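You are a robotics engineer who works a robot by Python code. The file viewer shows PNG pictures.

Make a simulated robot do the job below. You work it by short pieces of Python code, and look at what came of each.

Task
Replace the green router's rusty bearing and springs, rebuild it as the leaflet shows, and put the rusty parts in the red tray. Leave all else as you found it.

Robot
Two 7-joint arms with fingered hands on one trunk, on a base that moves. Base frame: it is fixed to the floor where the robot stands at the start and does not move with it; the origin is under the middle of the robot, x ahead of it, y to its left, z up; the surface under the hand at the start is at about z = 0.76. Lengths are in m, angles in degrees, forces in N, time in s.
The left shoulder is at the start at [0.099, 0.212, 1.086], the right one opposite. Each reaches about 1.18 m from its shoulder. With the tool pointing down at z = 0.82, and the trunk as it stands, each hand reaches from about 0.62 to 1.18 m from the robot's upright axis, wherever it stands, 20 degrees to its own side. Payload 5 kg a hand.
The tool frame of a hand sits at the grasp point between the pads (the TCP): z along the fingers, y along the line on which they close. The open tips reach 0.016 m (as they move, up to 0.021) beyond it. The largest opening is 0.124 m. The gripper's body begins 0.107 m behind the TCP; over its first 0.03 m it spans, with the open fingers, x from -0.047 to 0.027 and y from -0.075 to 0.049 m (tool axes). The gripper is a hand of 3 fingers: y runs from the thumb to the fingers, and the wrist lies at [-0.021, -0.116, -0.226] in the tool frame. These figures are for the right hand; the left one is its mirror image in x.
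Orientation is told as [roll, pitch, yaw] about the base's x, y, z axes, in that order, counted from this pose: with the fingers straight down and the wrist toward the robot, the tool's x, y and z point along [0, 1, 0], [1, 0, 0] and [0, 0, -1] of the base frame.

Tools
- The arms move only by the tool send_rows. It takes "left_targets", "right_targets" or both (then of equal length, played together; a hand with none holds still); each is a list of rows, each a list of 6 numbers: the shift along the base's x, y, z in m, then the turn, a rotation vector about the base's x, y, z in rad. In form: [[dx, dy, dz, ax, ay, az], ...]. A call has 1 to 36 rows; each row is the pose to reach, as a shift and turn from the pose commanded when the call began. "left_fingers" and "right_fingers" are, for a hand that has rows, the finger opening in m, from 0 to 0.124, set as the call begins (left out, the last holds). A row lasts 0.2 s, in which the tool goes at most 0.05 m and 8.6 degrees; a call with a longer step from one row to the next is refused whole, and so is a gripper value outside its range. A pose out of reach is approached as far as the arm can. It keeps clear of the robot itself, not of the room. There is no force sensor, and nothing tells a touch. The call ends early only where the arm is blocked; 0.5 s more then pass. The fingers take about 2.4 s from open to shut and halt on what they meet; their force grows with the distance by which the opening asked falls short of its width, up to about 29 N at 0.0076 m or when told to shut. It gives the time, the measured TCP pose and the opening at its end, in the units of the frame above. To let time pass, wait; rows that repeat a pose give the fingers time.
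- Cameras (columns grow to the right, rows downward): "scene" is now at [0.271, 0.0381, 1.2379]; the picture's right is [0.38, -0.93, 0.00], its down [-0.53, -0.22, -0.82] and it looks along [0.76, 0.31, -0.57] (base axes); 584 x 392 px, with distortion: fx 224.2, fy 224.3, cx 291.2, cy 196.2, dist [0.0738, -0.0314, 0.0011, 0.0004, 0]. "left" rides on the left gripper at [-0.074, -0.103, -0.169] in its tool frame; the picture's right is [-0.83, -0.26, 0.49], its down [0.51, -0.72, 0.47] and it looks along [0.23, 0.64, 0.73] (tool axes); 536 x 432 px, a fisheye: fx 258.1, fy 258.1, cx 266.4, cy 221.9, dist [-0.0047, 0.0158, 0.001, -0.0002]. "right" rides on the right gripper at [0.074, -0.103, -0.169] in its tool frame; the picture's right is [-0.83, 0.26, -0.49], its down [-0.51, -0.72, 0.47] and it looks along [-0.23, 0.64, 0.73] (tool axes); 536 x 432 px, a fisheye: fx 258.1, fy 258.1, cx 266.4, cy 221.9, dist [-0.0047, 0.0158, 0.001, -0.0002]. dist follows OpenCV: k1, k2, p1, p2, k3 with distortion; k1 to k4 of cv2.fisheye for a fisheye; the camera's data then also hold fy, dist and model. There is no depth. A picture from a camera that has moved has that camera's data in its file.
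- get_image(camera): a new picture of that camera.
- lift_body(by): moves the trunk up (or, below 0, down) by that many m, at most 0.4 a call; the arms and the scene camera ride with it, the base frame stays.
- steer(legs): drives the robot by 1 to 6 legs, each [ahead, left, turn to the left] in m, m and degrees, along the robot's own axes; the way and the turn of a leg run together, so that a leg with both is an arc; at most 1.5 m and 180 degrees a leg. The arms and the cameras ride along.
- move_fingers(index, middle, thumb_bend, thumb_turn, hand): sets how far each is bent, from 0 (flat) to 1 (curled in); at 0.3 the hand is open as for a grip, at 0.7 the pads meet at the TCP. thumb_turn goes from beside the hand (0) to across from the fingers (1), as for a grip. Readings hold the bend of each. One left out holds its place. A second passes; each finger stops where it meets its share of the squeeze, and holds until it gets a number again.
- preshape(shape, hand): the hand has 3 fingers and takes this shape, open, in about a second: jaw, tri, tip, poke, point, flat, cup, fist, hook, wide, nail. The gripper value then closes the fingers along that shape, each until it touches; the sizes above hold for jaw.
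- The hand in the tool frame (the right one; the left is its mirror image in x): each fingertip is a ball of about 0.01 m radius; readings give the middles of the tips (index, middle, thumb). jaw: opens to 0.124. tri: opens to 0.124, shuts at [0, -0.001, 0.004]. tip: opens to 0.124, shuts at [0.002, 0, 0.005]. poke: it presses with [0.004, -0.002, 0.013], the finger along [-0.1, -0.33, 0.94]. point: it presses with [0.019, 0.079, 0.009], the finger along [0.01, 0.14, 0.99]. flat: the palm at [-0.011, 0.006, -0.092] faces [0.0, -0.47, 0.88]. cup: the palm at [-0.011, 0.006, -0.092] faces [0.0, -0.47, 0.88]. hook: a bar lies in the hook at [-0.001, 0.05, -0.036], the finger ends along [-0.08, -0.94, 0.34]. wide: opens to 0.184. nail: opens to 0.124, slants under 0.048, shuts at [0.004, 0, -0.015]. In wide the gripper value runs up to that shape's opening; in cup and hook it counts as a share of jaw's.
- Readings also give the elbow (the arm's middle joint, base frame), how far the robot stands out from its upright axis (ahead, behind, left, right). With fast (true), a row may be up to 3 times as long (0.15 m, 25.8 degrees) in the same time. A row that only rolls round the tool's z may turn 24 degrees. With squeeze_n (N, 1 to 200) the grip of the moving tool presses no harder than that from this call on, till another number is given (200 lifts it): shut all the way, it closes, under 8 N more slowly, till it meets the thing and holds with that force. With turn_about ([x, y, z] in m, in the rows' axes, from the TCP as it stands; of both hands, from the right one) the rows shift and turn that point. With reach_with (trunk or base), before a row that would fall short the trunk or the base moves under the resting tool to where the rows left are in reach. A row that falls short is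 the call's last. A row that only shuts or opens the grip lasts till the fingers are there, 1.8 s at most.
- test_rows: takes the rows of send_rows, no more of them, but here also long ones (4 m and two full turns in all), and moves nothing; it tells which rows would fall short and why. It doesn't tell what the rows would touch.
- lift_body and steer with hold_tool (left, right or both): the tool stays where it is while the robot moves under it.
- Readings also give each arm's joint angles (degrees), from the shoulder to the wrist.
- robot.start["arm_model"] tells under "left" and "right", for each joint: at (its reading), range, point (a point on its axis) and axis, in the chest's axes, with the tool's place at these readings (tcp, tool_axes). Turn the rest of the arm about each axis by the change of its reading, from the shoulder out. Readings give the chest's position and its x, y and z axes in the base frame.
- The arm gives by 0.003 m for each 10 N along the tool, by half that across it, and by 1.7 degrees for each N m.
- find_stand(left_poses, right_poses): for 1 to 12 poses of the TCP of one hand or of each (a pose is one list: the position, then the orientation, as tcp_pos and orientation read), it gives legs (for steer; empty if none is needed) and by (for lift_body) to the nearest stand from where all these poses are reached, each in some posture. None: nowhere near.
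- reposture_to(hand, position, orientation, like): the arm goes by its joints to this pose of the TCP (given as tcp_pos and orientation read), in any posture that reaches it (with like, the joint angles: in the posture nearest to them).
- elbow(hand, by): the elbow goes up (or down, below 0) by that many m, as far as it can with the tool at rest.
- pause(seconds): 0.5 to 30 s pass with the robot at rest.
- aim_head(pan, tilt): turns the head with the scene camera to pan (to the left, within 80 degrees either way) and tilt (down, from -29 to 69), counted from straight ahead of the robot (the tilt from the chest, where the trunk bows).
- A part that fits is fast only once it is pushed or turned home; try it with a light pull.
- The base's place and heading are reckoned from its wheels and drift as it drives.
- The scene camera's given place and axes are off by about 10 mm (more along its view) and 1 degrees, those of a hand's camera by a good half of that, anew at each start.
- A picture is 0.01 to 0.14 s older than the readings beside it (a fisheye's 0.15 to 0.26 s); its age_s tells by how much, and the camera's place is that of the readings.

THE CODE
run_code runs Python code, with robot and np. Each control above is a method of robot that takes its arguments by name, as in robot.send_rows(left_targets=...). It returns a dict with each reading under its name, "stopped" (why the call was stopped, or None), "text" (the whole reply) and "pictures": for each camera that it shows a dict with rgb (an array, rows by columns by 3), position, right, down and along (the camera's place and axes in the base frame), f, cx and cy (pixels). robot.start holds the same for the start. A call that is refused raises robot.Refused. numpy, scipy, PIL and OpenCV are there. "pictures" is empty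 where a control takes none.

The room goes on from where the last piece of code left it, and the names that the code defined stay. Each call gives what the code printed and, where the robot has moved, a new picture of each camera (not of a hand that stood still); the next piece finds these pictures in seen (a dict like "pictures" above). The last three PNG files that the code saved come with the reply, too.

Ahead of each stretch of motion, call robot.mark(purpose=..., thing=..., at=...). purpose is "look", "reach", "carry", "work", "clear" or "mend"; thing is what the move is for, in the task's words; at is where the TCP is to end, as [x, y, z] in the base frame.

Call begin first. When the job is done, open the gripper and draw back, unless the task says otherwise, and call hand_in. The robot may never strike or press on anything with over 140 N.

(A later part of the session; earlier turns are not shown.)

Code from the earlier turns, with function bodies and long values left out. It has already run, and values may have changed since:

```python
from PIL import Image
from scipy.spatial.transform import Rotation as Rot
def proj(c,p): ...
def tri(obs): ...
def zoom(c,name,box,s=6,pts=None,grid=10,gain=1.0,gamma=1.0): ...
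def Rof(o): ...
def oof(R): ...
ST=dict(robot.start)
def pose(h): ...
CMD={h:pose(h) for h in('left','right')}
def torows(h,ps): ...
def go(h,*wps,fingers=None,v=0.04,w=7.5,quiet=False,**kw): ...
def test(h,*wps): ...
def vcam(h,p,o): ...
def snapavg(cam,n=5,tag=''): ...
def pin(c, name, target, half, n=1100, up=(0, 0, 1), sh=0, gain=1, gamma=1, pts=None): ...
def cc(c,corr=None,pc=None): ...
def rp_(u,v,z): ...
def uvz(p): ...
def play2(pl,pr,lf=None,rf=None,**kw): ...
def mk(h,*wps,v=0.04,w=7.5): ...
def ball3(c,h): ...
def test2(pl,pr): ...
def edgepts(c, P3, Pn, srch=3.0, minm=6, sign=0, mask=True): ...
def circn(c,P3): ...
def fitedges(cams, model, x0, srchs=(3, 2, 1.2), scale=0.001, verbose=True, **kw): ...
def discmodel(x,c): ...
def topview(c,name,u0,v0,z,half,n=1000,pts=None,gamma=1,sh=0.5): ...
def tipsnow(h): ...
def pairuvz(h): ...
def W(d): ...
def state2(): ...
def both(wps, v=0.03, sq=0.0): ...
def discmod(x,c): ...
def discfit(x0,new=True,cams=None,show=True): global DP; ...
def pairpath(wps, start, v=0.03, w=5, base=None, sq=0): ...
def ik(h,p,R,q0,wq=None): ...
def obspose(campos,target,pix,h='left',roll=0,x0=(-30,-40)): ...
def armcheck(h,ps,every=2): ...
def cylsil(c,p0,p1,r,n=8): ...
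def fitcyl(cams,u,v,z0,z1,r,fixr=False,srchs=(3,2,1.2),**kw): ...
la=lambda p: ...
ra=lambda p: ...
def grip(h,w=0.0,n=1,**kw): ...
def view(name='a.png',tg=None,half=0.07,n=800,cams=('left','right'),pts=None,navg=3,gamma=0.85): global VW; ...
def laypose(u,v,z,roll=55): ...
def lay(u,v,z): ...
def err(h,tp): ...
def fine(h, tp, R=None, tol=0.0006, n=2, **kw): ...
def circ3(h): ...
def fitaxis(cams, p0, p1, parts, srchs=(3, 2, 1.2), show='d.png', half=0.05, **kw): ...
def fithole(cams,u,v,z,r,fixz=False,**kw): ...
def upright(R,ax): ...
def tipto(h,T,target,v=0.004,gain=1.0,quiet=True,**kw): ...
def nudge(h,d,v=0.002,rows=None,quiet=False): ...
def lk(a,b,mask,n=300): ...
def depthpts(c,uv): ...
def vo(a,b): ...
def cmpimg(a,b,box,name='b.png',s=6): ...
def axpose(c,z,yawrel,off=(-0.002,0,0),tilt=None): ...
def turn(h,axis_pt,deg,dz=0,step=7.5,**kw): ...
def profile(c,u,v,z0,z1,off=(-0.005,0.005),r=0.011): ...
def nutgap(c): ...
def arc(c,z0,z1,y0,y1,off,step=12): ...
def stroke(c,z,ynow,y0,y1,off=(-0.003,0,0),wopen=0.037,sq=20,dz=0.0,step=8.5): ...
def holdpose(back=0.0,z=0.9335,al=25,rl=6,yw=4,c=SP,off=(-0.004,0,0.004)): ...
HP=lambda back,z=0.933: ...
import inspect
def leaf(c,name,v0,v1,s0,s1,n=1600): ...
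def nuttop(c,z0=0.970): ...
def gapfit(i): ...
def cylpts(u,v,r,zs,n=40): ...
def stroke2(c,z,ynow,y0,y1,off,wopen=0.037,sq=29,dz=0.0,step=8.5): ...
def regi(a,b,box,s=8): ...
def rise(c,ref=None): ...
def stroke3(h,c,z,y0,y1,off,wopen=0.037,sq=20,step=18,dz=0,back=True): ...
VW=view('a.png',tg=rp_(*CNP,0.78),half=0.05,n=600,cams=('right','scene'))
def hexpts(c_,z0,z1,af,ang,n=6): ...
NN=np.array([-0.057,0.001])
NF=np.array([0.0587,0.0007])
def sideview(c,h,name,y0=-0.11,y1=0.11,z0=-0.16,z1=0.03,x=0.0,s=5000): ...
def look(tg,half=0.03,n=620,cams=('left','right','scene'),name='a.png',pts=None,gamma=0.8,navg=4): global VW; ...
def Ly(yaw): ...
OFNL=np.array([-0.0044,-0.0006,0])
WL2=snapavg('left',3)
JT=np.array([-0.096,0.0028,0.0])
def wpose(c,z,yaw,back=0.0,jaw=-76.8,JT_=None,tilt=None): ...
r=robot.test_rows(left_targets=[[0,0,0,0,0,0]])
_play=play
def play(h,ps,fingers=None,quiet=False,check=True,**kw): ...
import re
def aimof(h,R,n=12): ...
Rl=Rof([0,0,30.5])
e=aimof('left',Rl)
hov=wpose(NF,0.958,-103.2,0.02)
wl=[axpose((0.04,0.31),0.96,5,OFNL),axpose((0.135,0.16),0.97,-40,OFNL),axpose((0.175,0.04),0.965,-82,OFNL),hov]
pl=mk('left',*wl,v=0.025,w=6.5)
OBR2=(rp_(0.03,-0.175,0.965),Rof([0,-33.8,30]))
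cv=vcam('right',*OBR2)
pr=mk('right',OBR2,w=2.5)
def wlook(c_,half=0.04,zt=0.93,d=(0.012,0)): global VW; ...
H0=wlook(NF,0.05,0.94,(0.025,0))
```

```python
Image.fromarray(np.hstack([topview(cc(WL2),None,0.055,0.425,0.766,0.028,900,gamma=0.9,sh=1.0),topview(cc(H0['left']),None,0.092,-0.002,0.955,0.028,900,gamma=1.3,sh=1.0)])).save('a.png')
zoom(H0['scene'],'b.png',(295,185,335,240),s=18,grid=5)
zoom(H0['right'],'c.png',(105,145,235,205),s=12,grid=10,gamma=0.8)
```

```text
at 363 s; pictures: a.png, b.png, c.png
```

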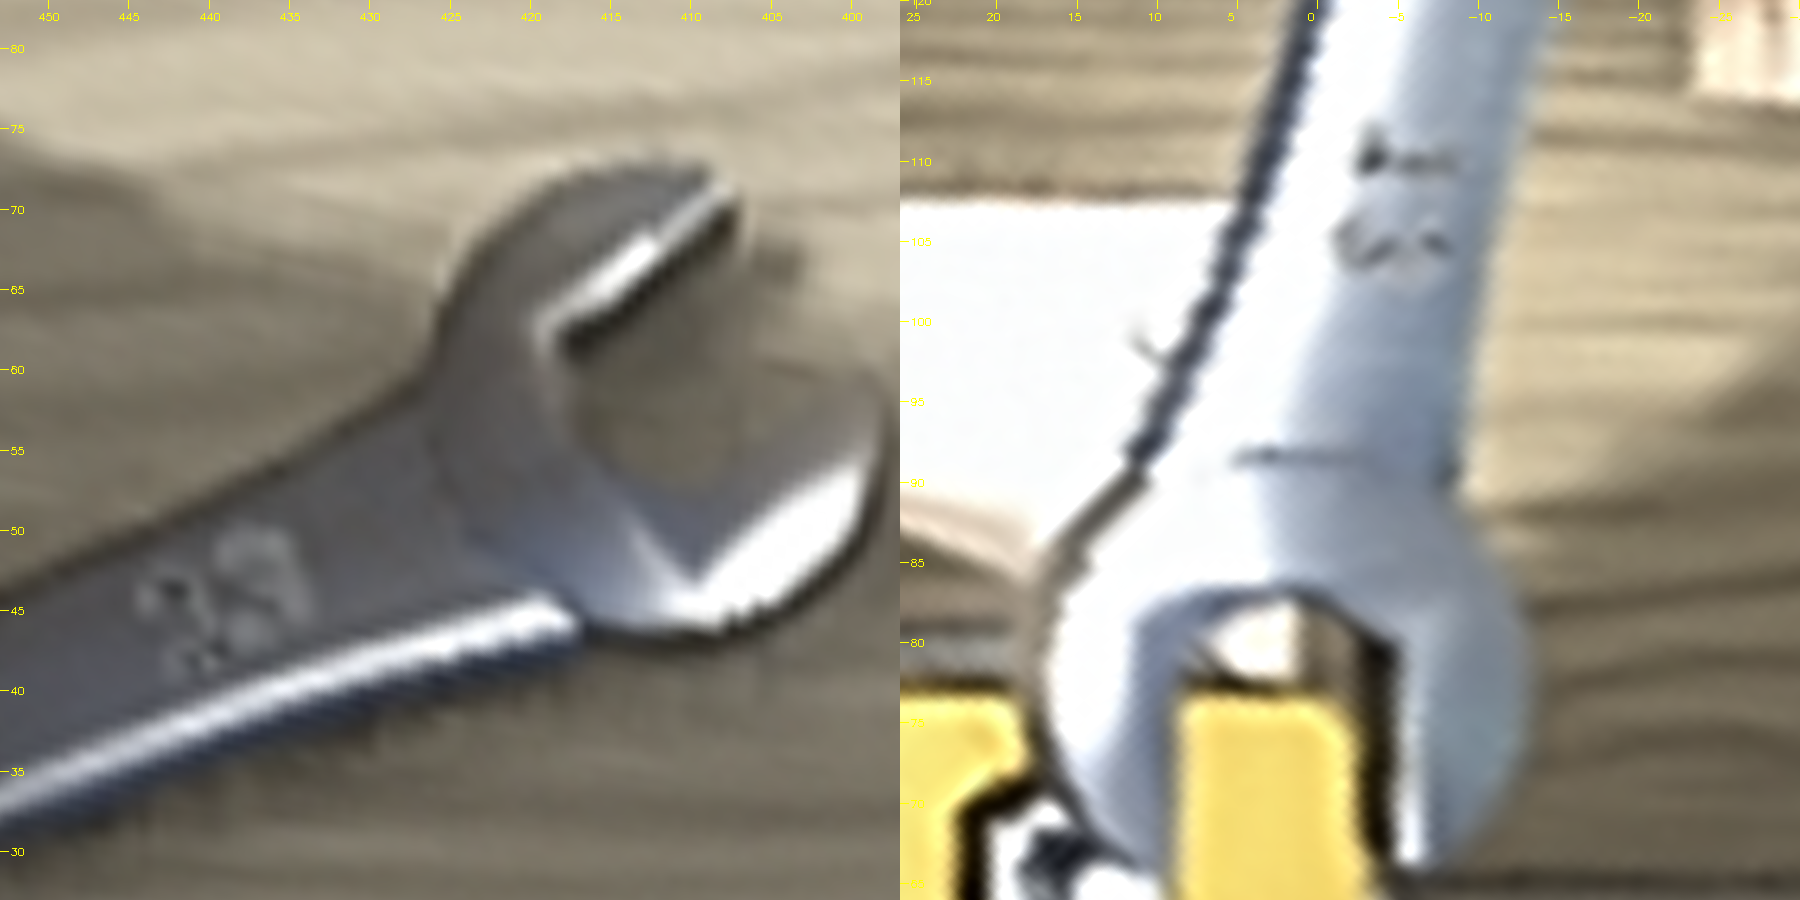

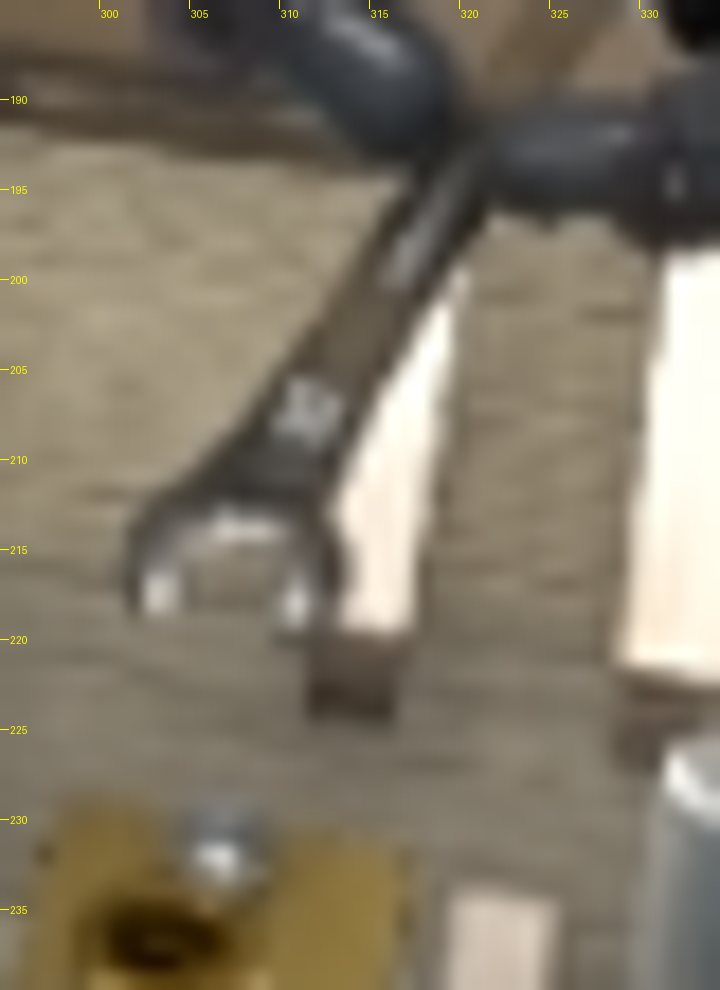

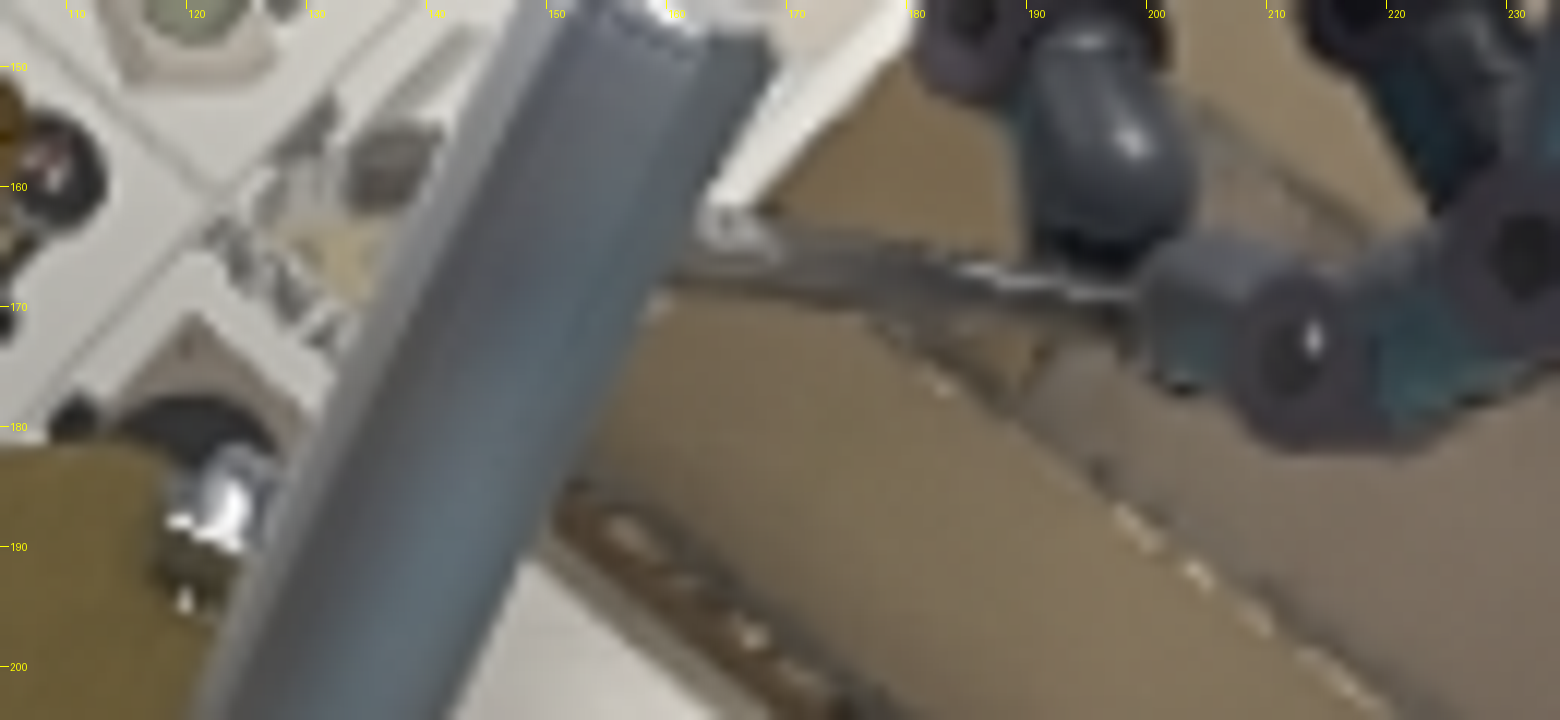

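```python
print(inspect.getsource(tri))
def tvpx(c,u0,v0,z,half,n,xy):
    xy=np.array(xy,float).reshape(-1,2); s=2*half/(n-1); return np.atleast_2d(proj(c,np.array([rp_(u0+half-y*s,v0+half-x*s,z) for x,y in xy])))
cL,cS,cR=cc(H0['left']),cc(H0['scene']),cc(H0['right'])
pxL=tvpx(cL,0.092,-0.002,0.955,0.028,900,[(1165-900,872),(1410-900,868),(1398-900,200),(1290-900,585)])
pxS=[(303.2,217.0),(311.0,217.6),(311.5,207.2),(308,213.0)]
for a,b in zip(pxL,pxS):
    r=tri([cL,cS],[a,np.array(b)]); print(r if not isinstance(r,tuple) else (uvz(r[0])*1000,r[1:]) )
r=tri([cL,cR],[pxL[2],np.array([165.5,163.5])]); print(r if not isinstance(r,tuple) else (uvz(r[0])*1000,r[1:]))
# the far nut itself
Image.fromarray(np.hstack([topview(c,None,NF[0],NF[1],0.926,0.015,600,gamma=1.2,pts=hexpts(NF,0.926,0.926,0.013,0,2)) for c in (cL,cS,cR)])).save('a.png')
```

```text
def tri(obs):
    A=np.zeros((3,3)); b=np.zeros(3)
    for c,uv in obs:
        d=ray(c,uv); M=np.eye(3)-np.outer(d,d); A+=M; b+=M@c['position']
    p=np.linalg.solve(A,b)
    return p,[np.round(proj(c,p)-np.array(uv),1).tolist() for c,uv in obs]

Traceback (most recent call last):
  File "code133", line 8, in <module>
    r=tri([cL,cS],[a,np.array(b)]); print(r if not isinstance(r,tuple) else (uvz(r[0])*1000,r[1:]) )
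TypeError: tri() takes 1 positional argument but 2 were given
at 363 s; pictures: none, as the robot has not moved
```

```python
for a,b in zip(pxL,pxS):
    r=tri([(cL,a),(cS,np.array(b))]); print((uvz(r[0])*1000).round(1),r[1])
r=tri([(cL,pxL[2]),(cR,np.array([165.5,163.5]))]); print((uvz(r[0])*1000).round(1),r[1])
Image.fromarray(np.hstack([topview(c,None,NF[0],NF[1],0.926,0.015,600,gamma=1.2,pts=hexpts(NF,0.926,0.926,0.013,0,2)) for c in (cL,cS,cR)])).save('a.png')
print([(uvz(t)*1000).round(1) for t in tipsnow('left')])
```

```text
[ 67.7  13.1 962.1] [[0.1, 0.1], [0.0, -0.0]]
[ 68.4  -3.2 961.9] [[-1.7, -0.7], [-0.6, 0.3]]
[107.9  -0.5 962.2] [[0.2, 0.2], [0.1, -0.0]]
[ 84.9   4.9 961.4] [[-0.3, -0.1], [-0.1, 0.1]]
[107.6  -1.1 960.9] [[0.7, 0.2], [0.4, -0.0]]
[array([163.3, -27.6, 971.7]), array([ 185.9,  -19. , 1029.3]), array([173.7,  -2.5, 973.7])]
at 363 s; pictures: a.png
```

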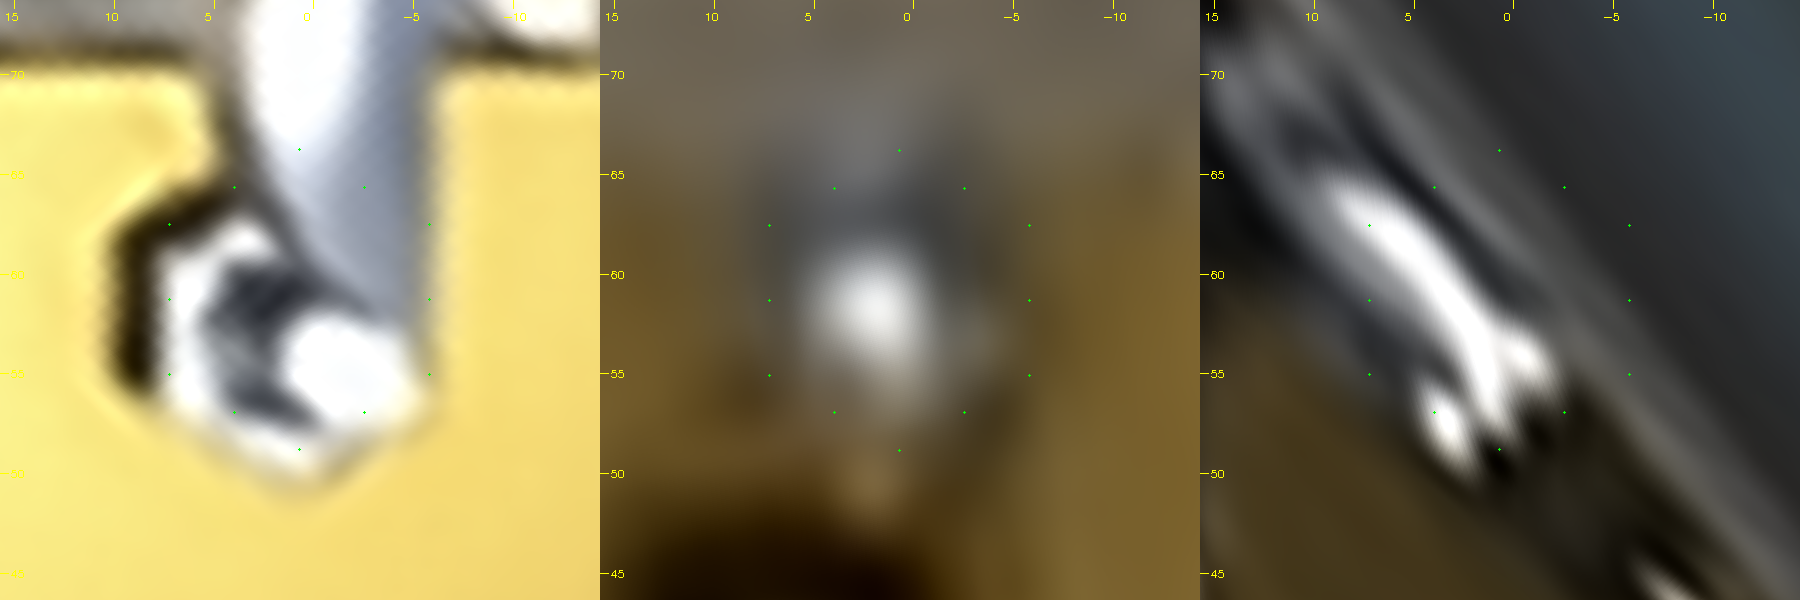

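```python
p,R=CMD['left']; JT=R.T@(rp_(0.0775,0.0049,p[2])-p); print(JT)
NFc=np.array([0.0570,0.0005]); YW=-103.2
robot.mark(purpose='reach',thing='far nut',at=[float(x) for x in wpose(NFc,0.92,YW)[0]])
go('left',wpose(NFc,0.935,YW,0.017),wpose(NFc,0.9215,YW,0.016),v=0.008)
def wtop(c_,name='a.png',half=0.025,z=0.9255,ang=0):
    global VW
    VW={k:snapavg(k,5) for k in ('left','right','scene')}
    a=topview(cc(VW['left']),None,c_[0],c_[1],z,half,900,gamma=1.25,sh=1.0)
    b=np.vstack([pin(cc(VW[k]),None,rp_(c_[0],c_[1],z),0.03,450,sh=0.8,gamma=0.8) for k in ('right','scene')])
    Image.fromarray(np.hstack([a,b])).save(name); return VW
H1=wtop(NFc+[0.008,0])
```

```text
[-0.0981 -0.001   0.    ]
left [0.7279, 0.1502, 0.9217] [-0.1, 0.0, -92.5] w 0.0026 q [115.4, 49.8, -77.4, 96.5, 112.9, -71.7, -49.4] elb [0.4223, 0.5541, 1.0973] t 364.3
at 364 s; pictures: scene, left, a.png
```

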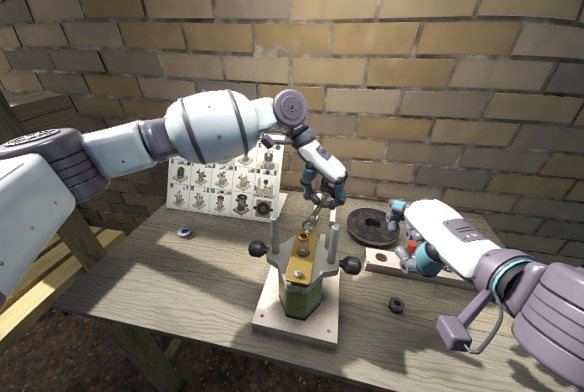

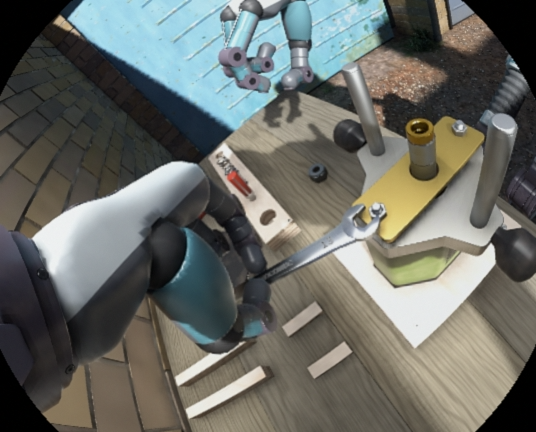

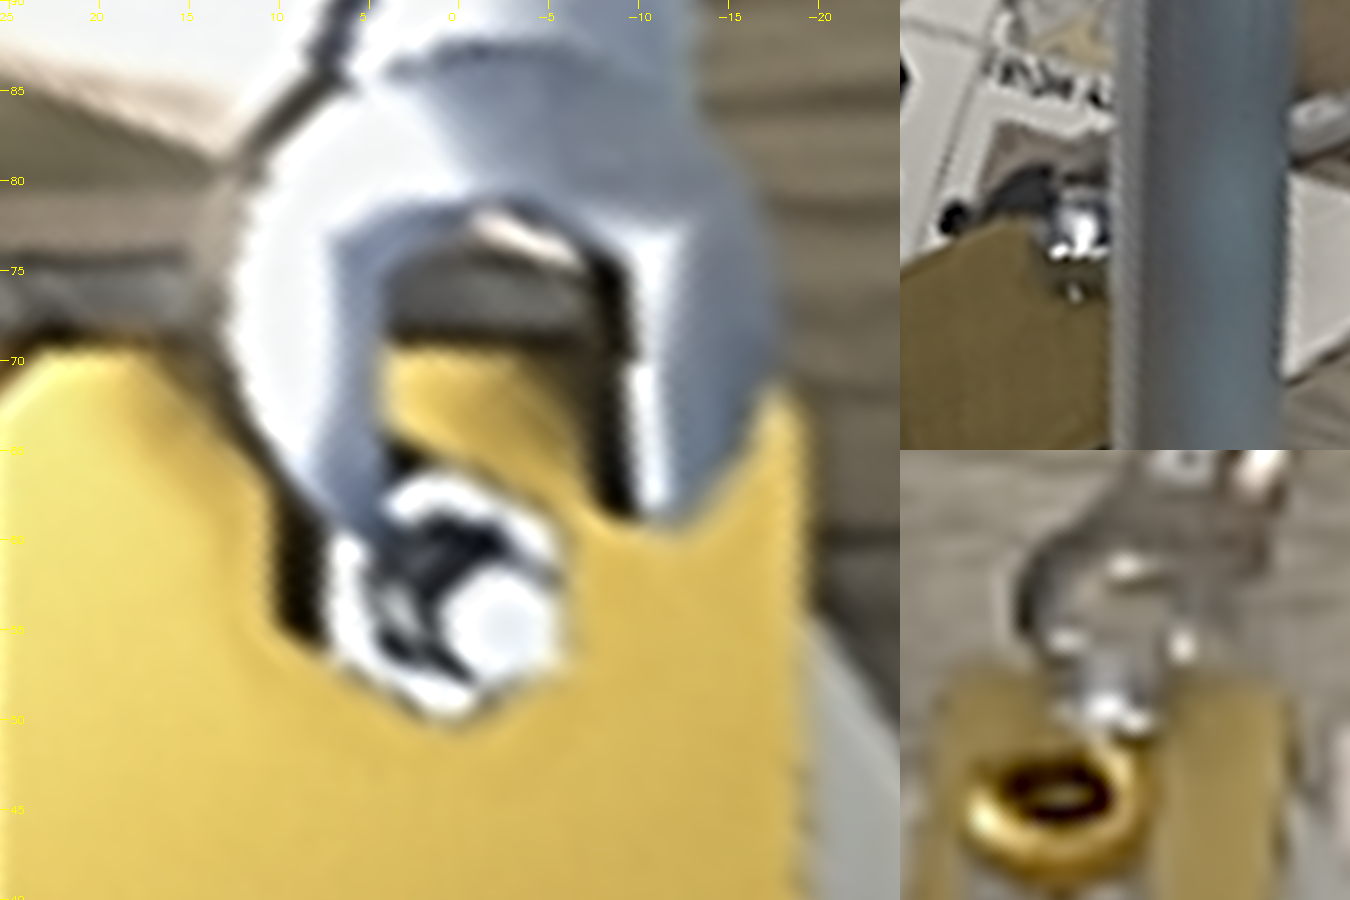

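```python
cmpimg(H0['left'],H1['left'],(300,190,400,270),'b.png',10)
go('left',wpose(NFc+[0,0.001],0.9205,YW,0.0195),v=0.002)
H2=wtop(NFc+[0.008,0])
cmpimg(H0['left'],H2['left'],(300,190,400,270),'c.png',10)
```

```text
left [0.7297, 0.1506, 0.9215] [0.0, 0.0, -92.5] w 0.0031 q [115.3, 49.7, -77.3, 96.1, 112.9, -71.8, -49.8] elb [0.4198, 0.556, 1.0947] t 365.2
at 365 s; pictures: scene, b.png, a.png, c.png
```

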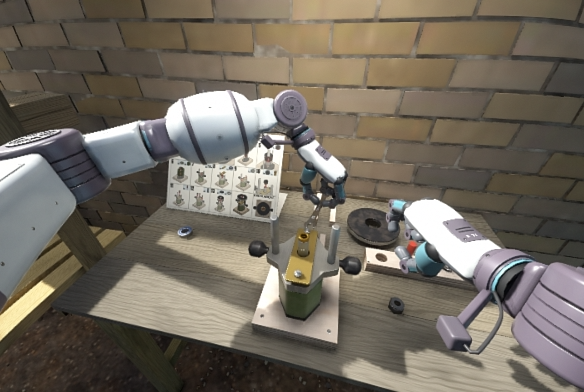

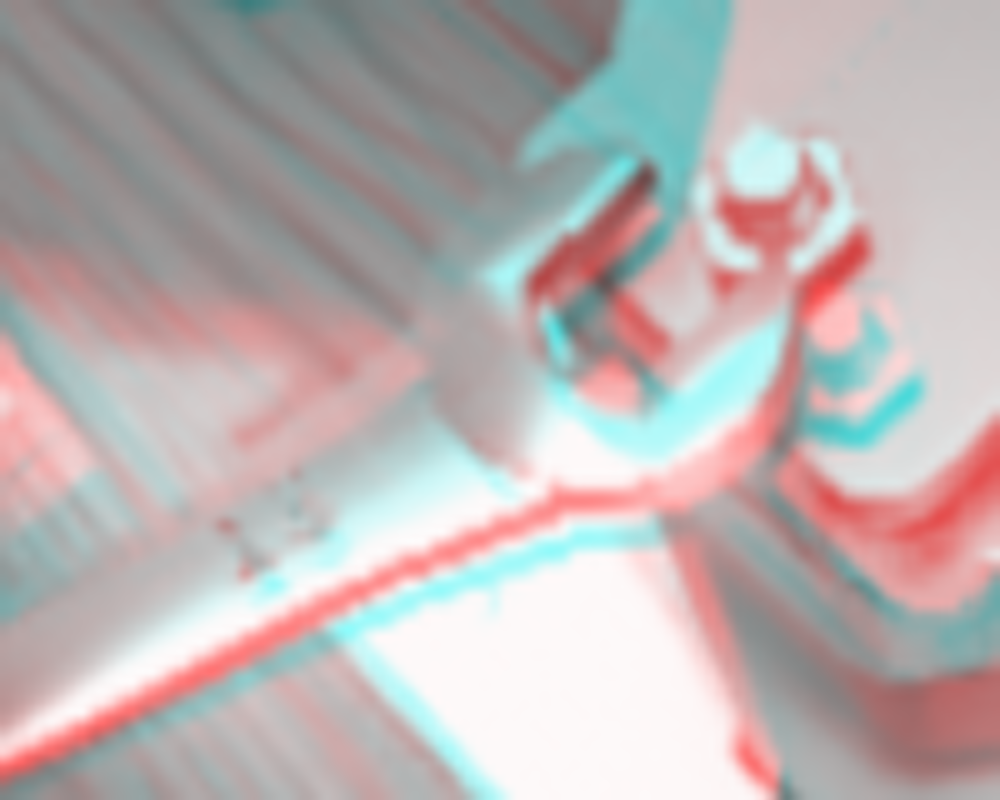

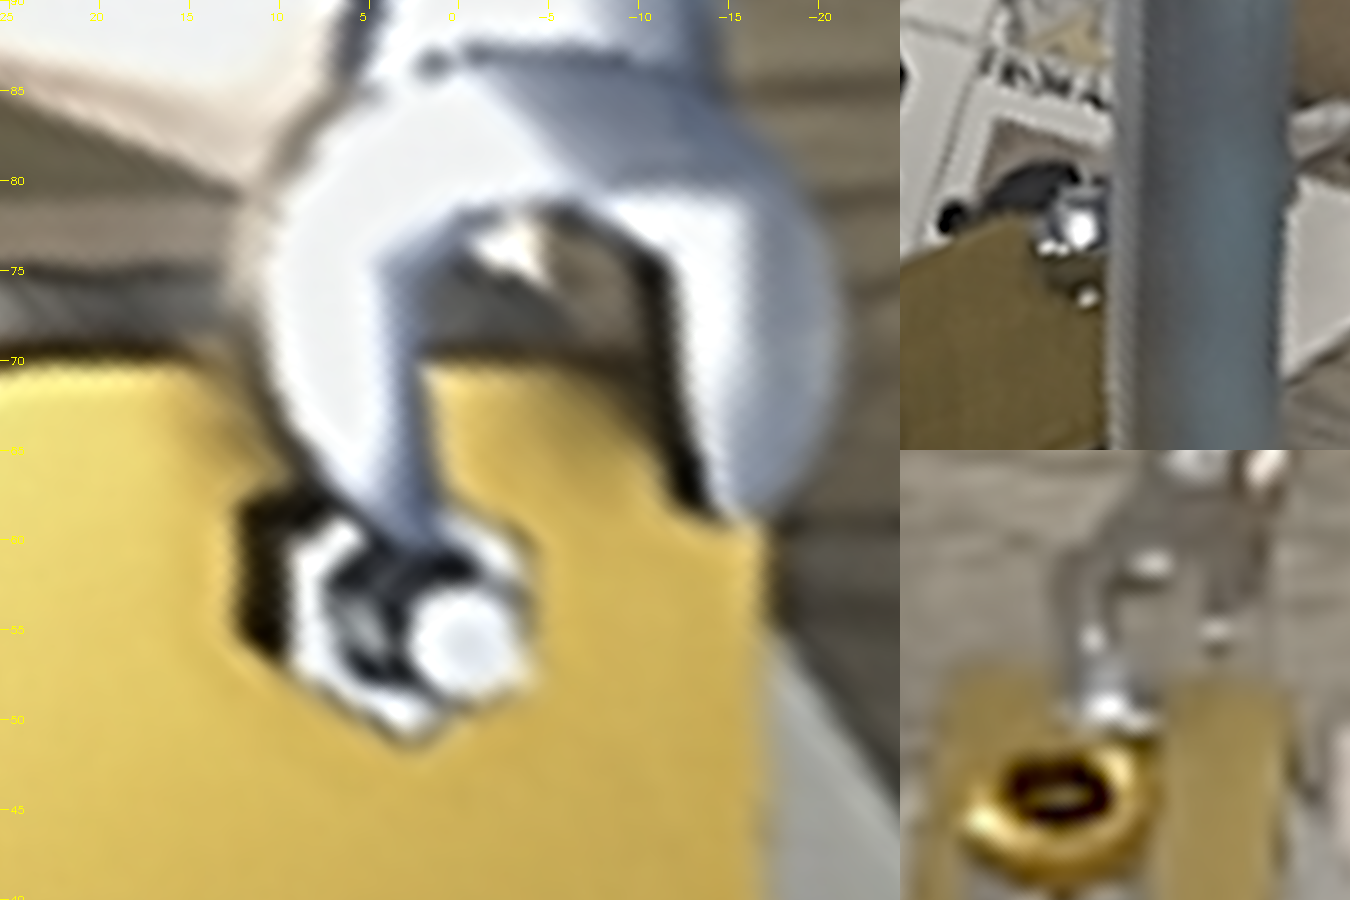

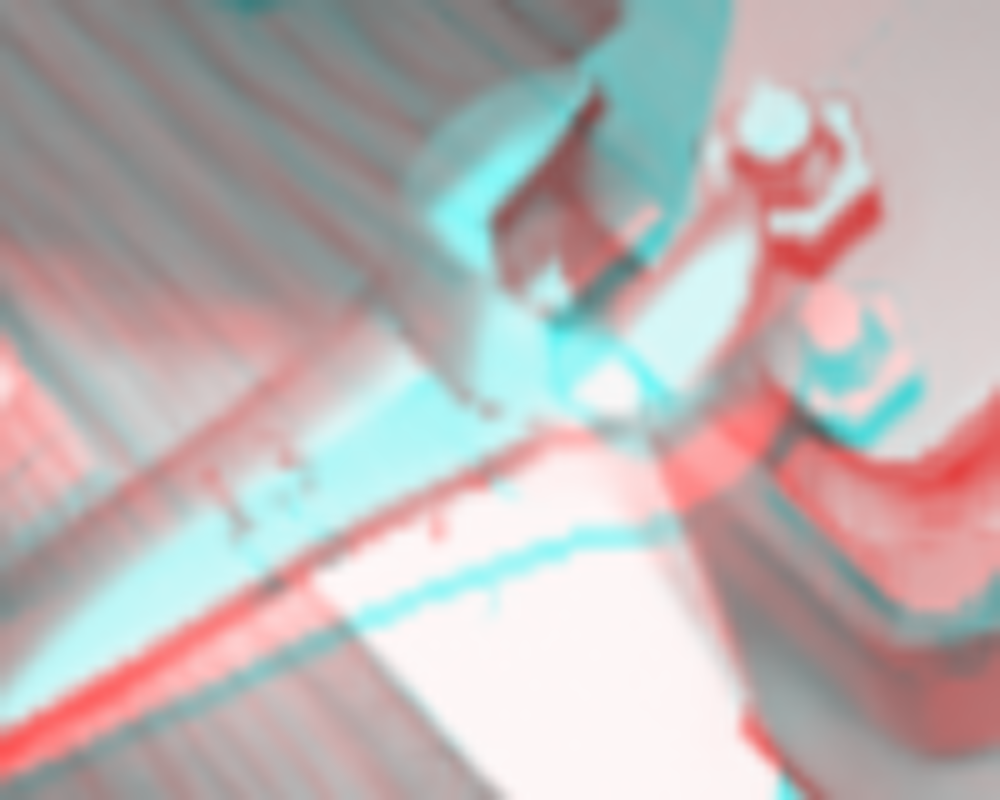

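```python
rows_=[]
for H_,z_ in ((H0,0.958),(H1,0.9215),(H2,0.9215)):
    rows_.append(np.hstack([pin(cc(H_[k]),None,rp_(0.125,-0.008,z_+0.005),0.07,640,sh=0.8,gamma=0.8) for k in ('left','right','scene')]))
Image.fromarray(np.vstack(rows_)).save('a.png')
print(ST['left_fingertips'],[H_['left']['st']['left_fingertips'] for H_ in (H0,H1)],ST['clock'])
```

```text
[[-0.0063, 0.0099, -0.0147], [0.0113, -0.0038, -0.0683], [-0.0047, -0.0176, -0.0147]] [[[-0.0075, 0.0107, -0.0137], [0.0125, -0.003, -0.0713], [-0.0031, -0.0161, -0.0156]], [[-0.0084, 0.0101, -0.0137], [0.0125, -0.003, -0.0713], [-0.0034, -0.0166, -0.0149]]] 365.2
at 365 s; pictures: a.png
```

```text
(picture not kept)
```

```python
go('left',wpose(NFc+[0,0.002],0.929,YW,0.022),wpose(NFc+[0,0.0035],0.929,YW,0.0255),v=0.004)
H3=wtop(NFc+[0.012,0],z=0.9255)
cmpimg(H2['left'],H3['left'],(300,180,400,260),'c.png',10)
Image.fromarray(np.hstack([pin(cc(H3[k]),None,rp_(0.125,-0.008,0.934),0.07,640,sh=0.8,gamma=0.8) for k in ('left','right','scene')])).save('b.png')
```

```text
left [0.7345, 0.1542, 0.9272] [0.1, 0.0, -92.5] w 0.0028 q [115.6, 49.4, -76.8, 95.2, 113.2, -72.6, -50.2] elb [0.427, 0.5533, 1.1011] t 366.7
at 367 s; pictures: scene, left, a.png, c.png, b.png
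```

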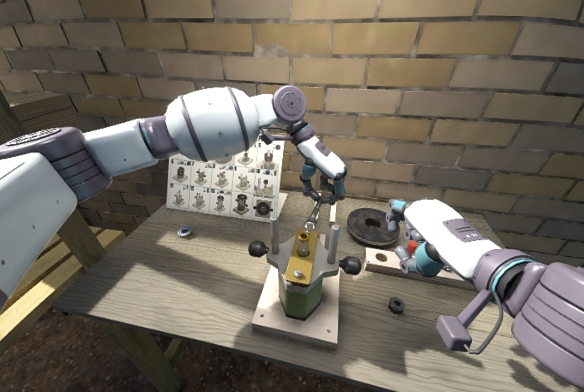

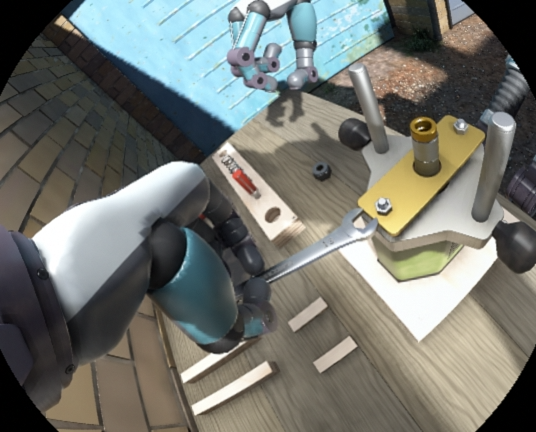

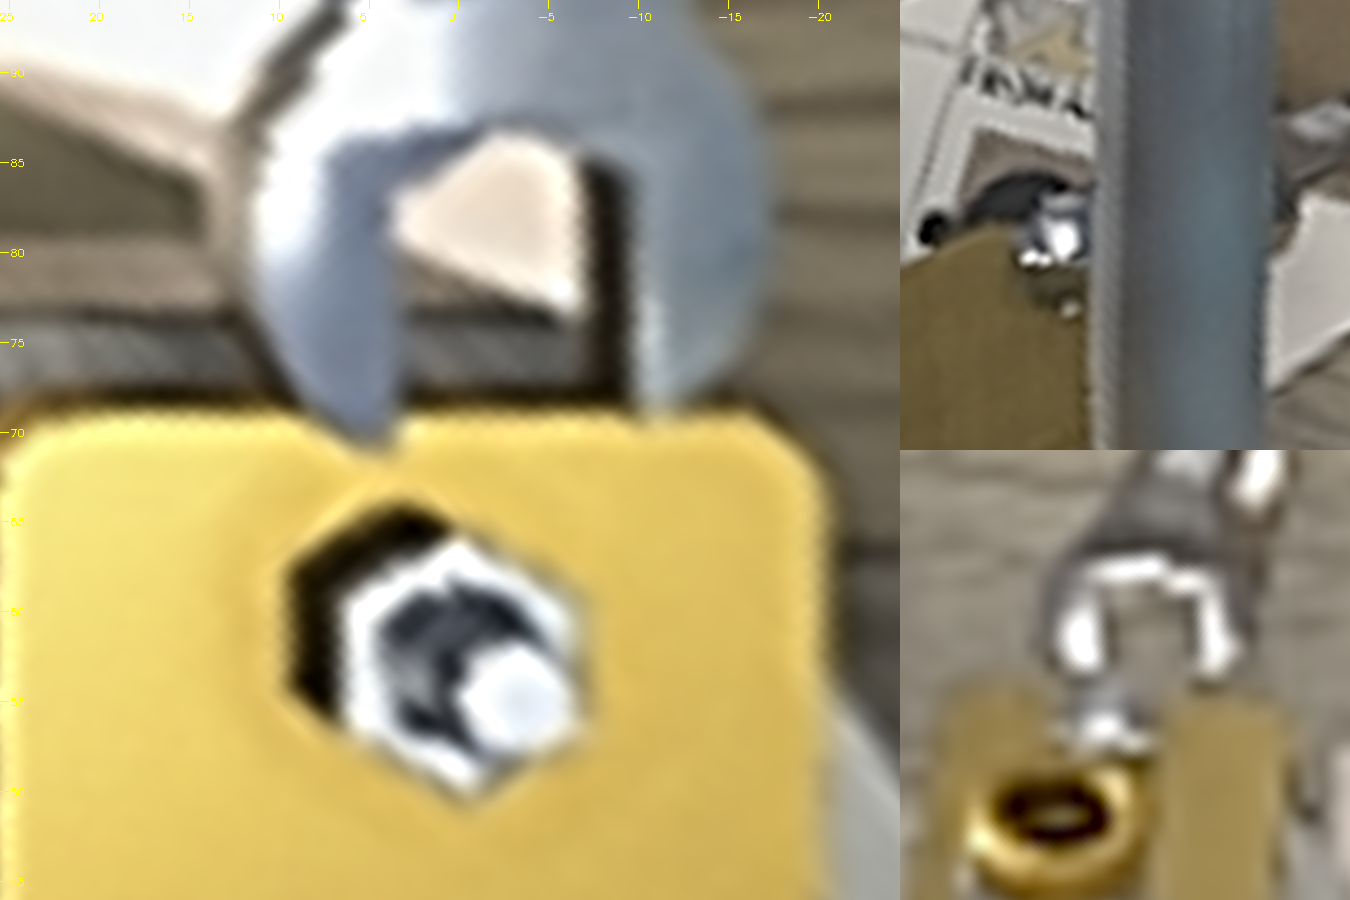

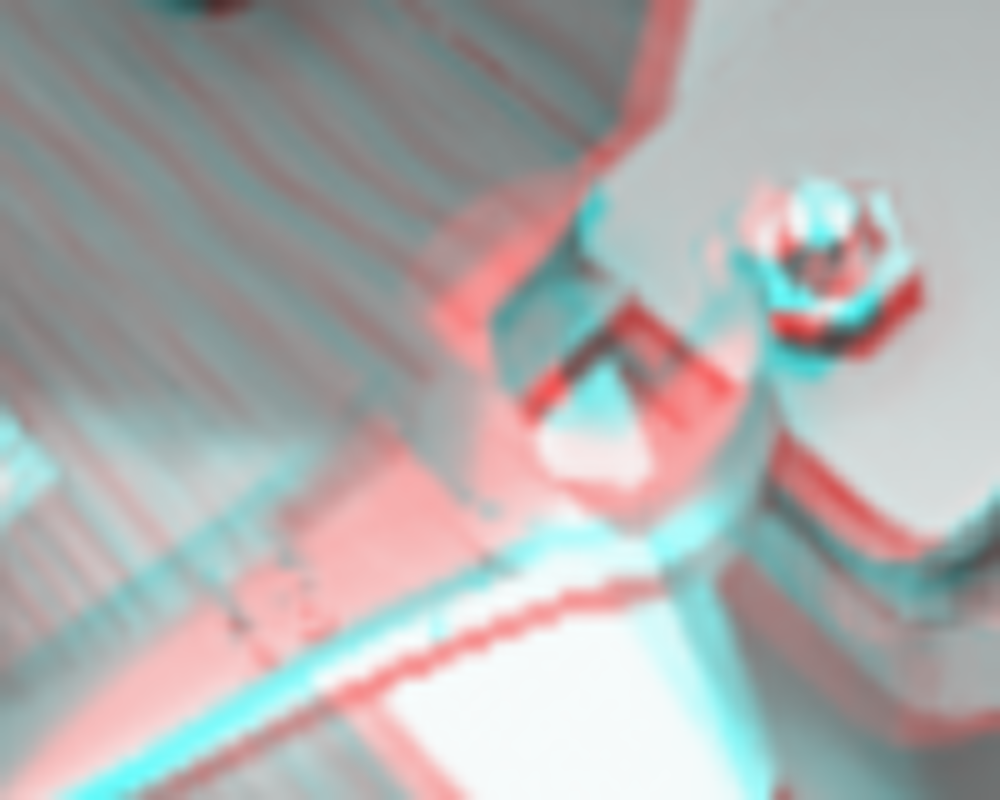

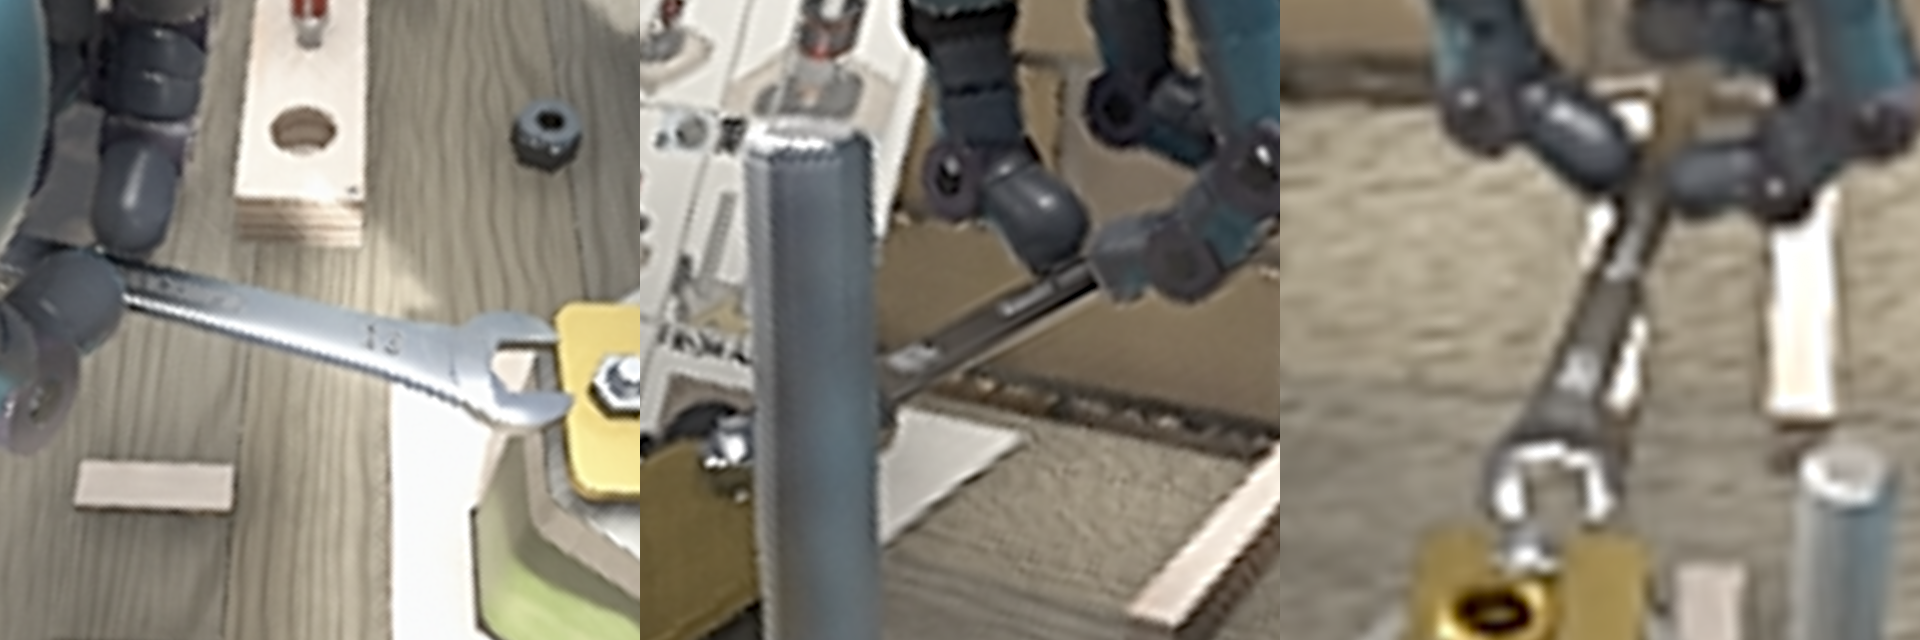

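```python
play('left',[wpose(NFc+[0,0.0035],0.932,YW,0.0265),wpose(NFc+[0,0.005],0.937,YW,0.0265),wpose(NFc+[0,0.008],0.938,YW,0.025),wpose(NFc+[0,0.009],0.938,YW,0.022)],fingers=0.0,squeeze_n=26); print(ST['left_fingertips'])
def wtop2(c_,name='a.png',half=0.025,z=0.9255):
    global VW
    VW={k:snapavg(k,6) for k in ('left','right','scene')}
    Image.fromarray(np.hstack([topview(cc(VW['left']),None,c_[0],c_[1],z,half,750,gamma=1.25,sh=1.0),topview(cc(VW['scene']),None,c_[0],c_[1],z,half,750,gamma=0.9,sh=1.0),pin(cc(VW['right']),None,rp_(c_[0],c_[1],z),0.05,750,sh=0.8,gamma=0.8)[:,125:625]])).save(name); return VW
H4=wtop2(NFc+[0.012,0])
cmpimg(H3['left'],H4['left'],(300,180,400,260),'c.png',10)
```

```text
left [0.731, 0.1603, 0.9372] [0.2, 0.0, -92.4] w 0.0021 q [116.0, 50.1, -76.1, 95.9, 113.4, -73.4, -49.7] elb [0.4209, 0.557, 1.1009] t 367.8  
[[-0.0073, 0.0111, -0.0136], [0.0131, -0.0018, -0.0679], [-0.0041, -0.0155, -0.0162]]
at 368 s; pictures: scene, left, a.png, c.png
```

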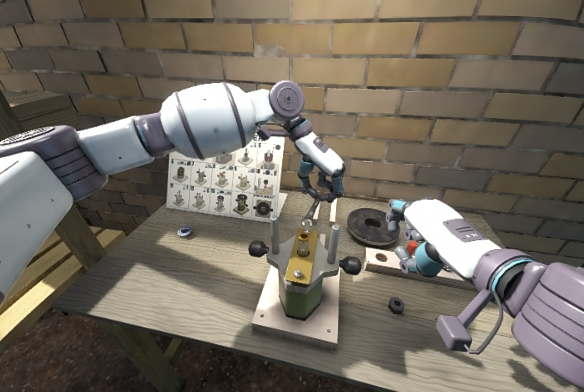

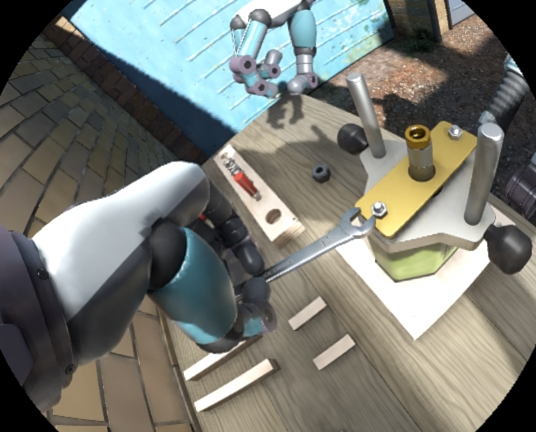

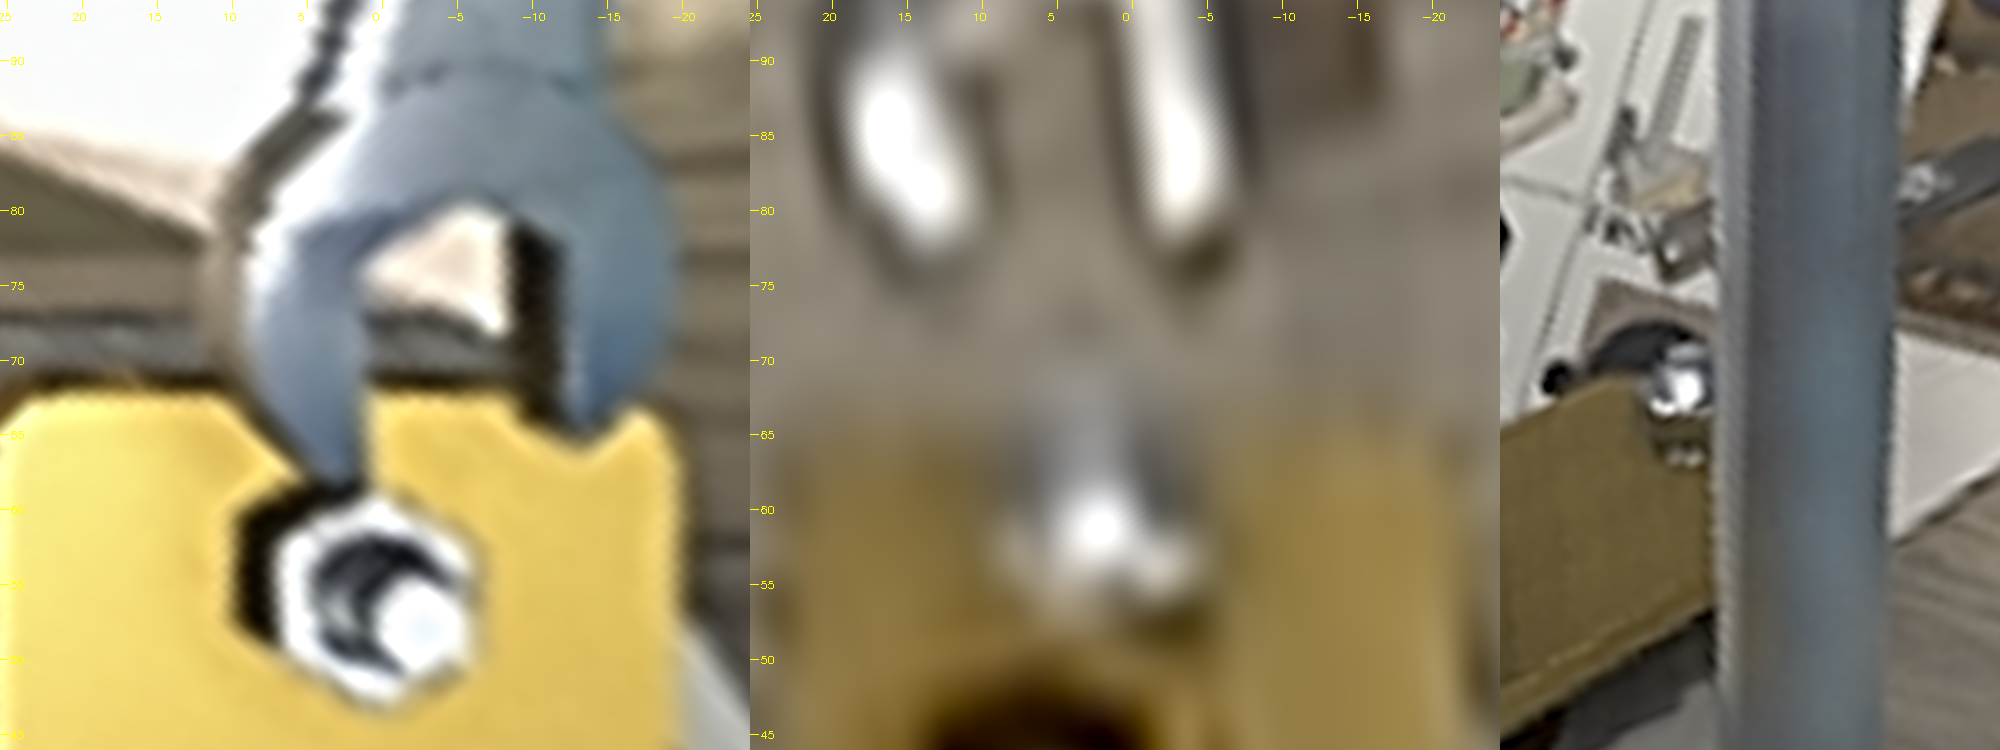

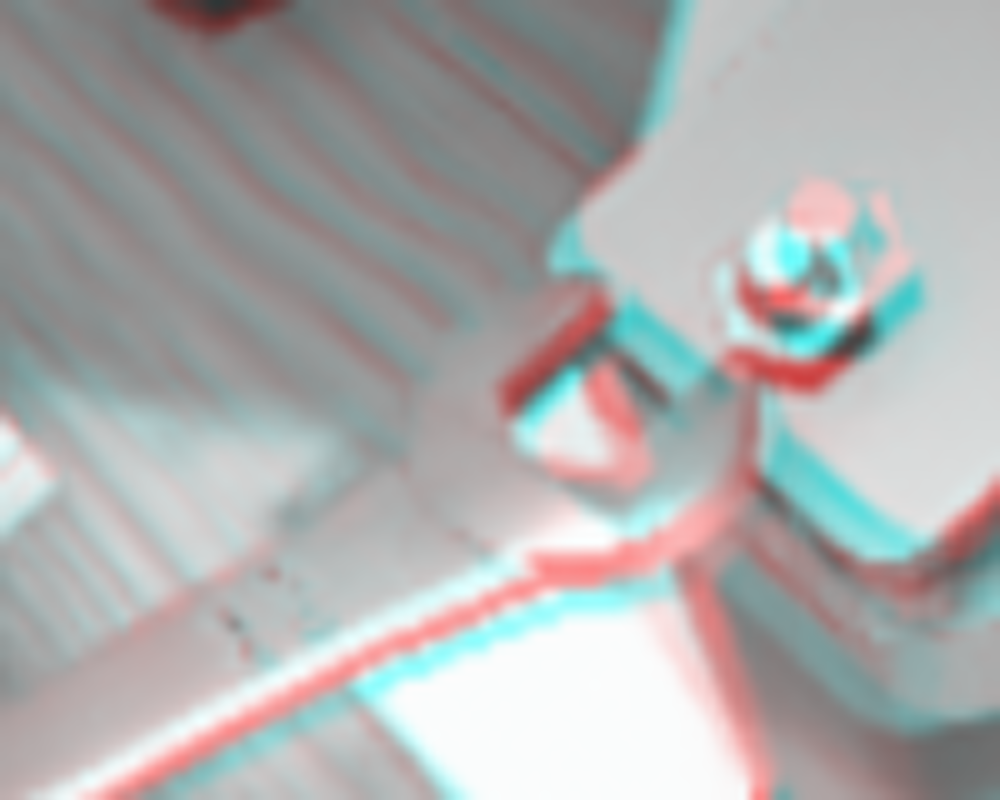

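```python
def rel(h,d,deg=0,about=None,base=None):
    p,R=CMD[h] if base is None else base
    Q=Rot.from_euler('z',deg,degrees=True).as_matrix(); a=p if about is None else rp_(about[0],about[1],p[2])
    return a+Q@(p-a)+W(np.array(d)/1000.),Q@R
w1=rel('left',(-3.5,-1.0,-2),-7,(0.0675,0.0015)); w2=rel('left',(0,0,-15),base=w1)
go('left',w1,w2,v=0.005,w=2.5); print(ST['left_fingertips'])
H5=wtop2(NFc+[0.008,0])
```

```text
left [0.7264, 0.1458, 0.9207] [-0.1, 0.3, -99.3] w 0.0007 q [114.9, 47.8, -76.6, 94.4, 114.5, -75.7, -55.6] elb [0.4342, 0.5439, 1.0919] t 369.7  
[[-0.007, 0.0098, -0.0125], [0.0135, -0.0031, -0.0712], [-0.0021, -0.0147, -0.0146]]
at 370 s; pictures: scene, left, a.png
```

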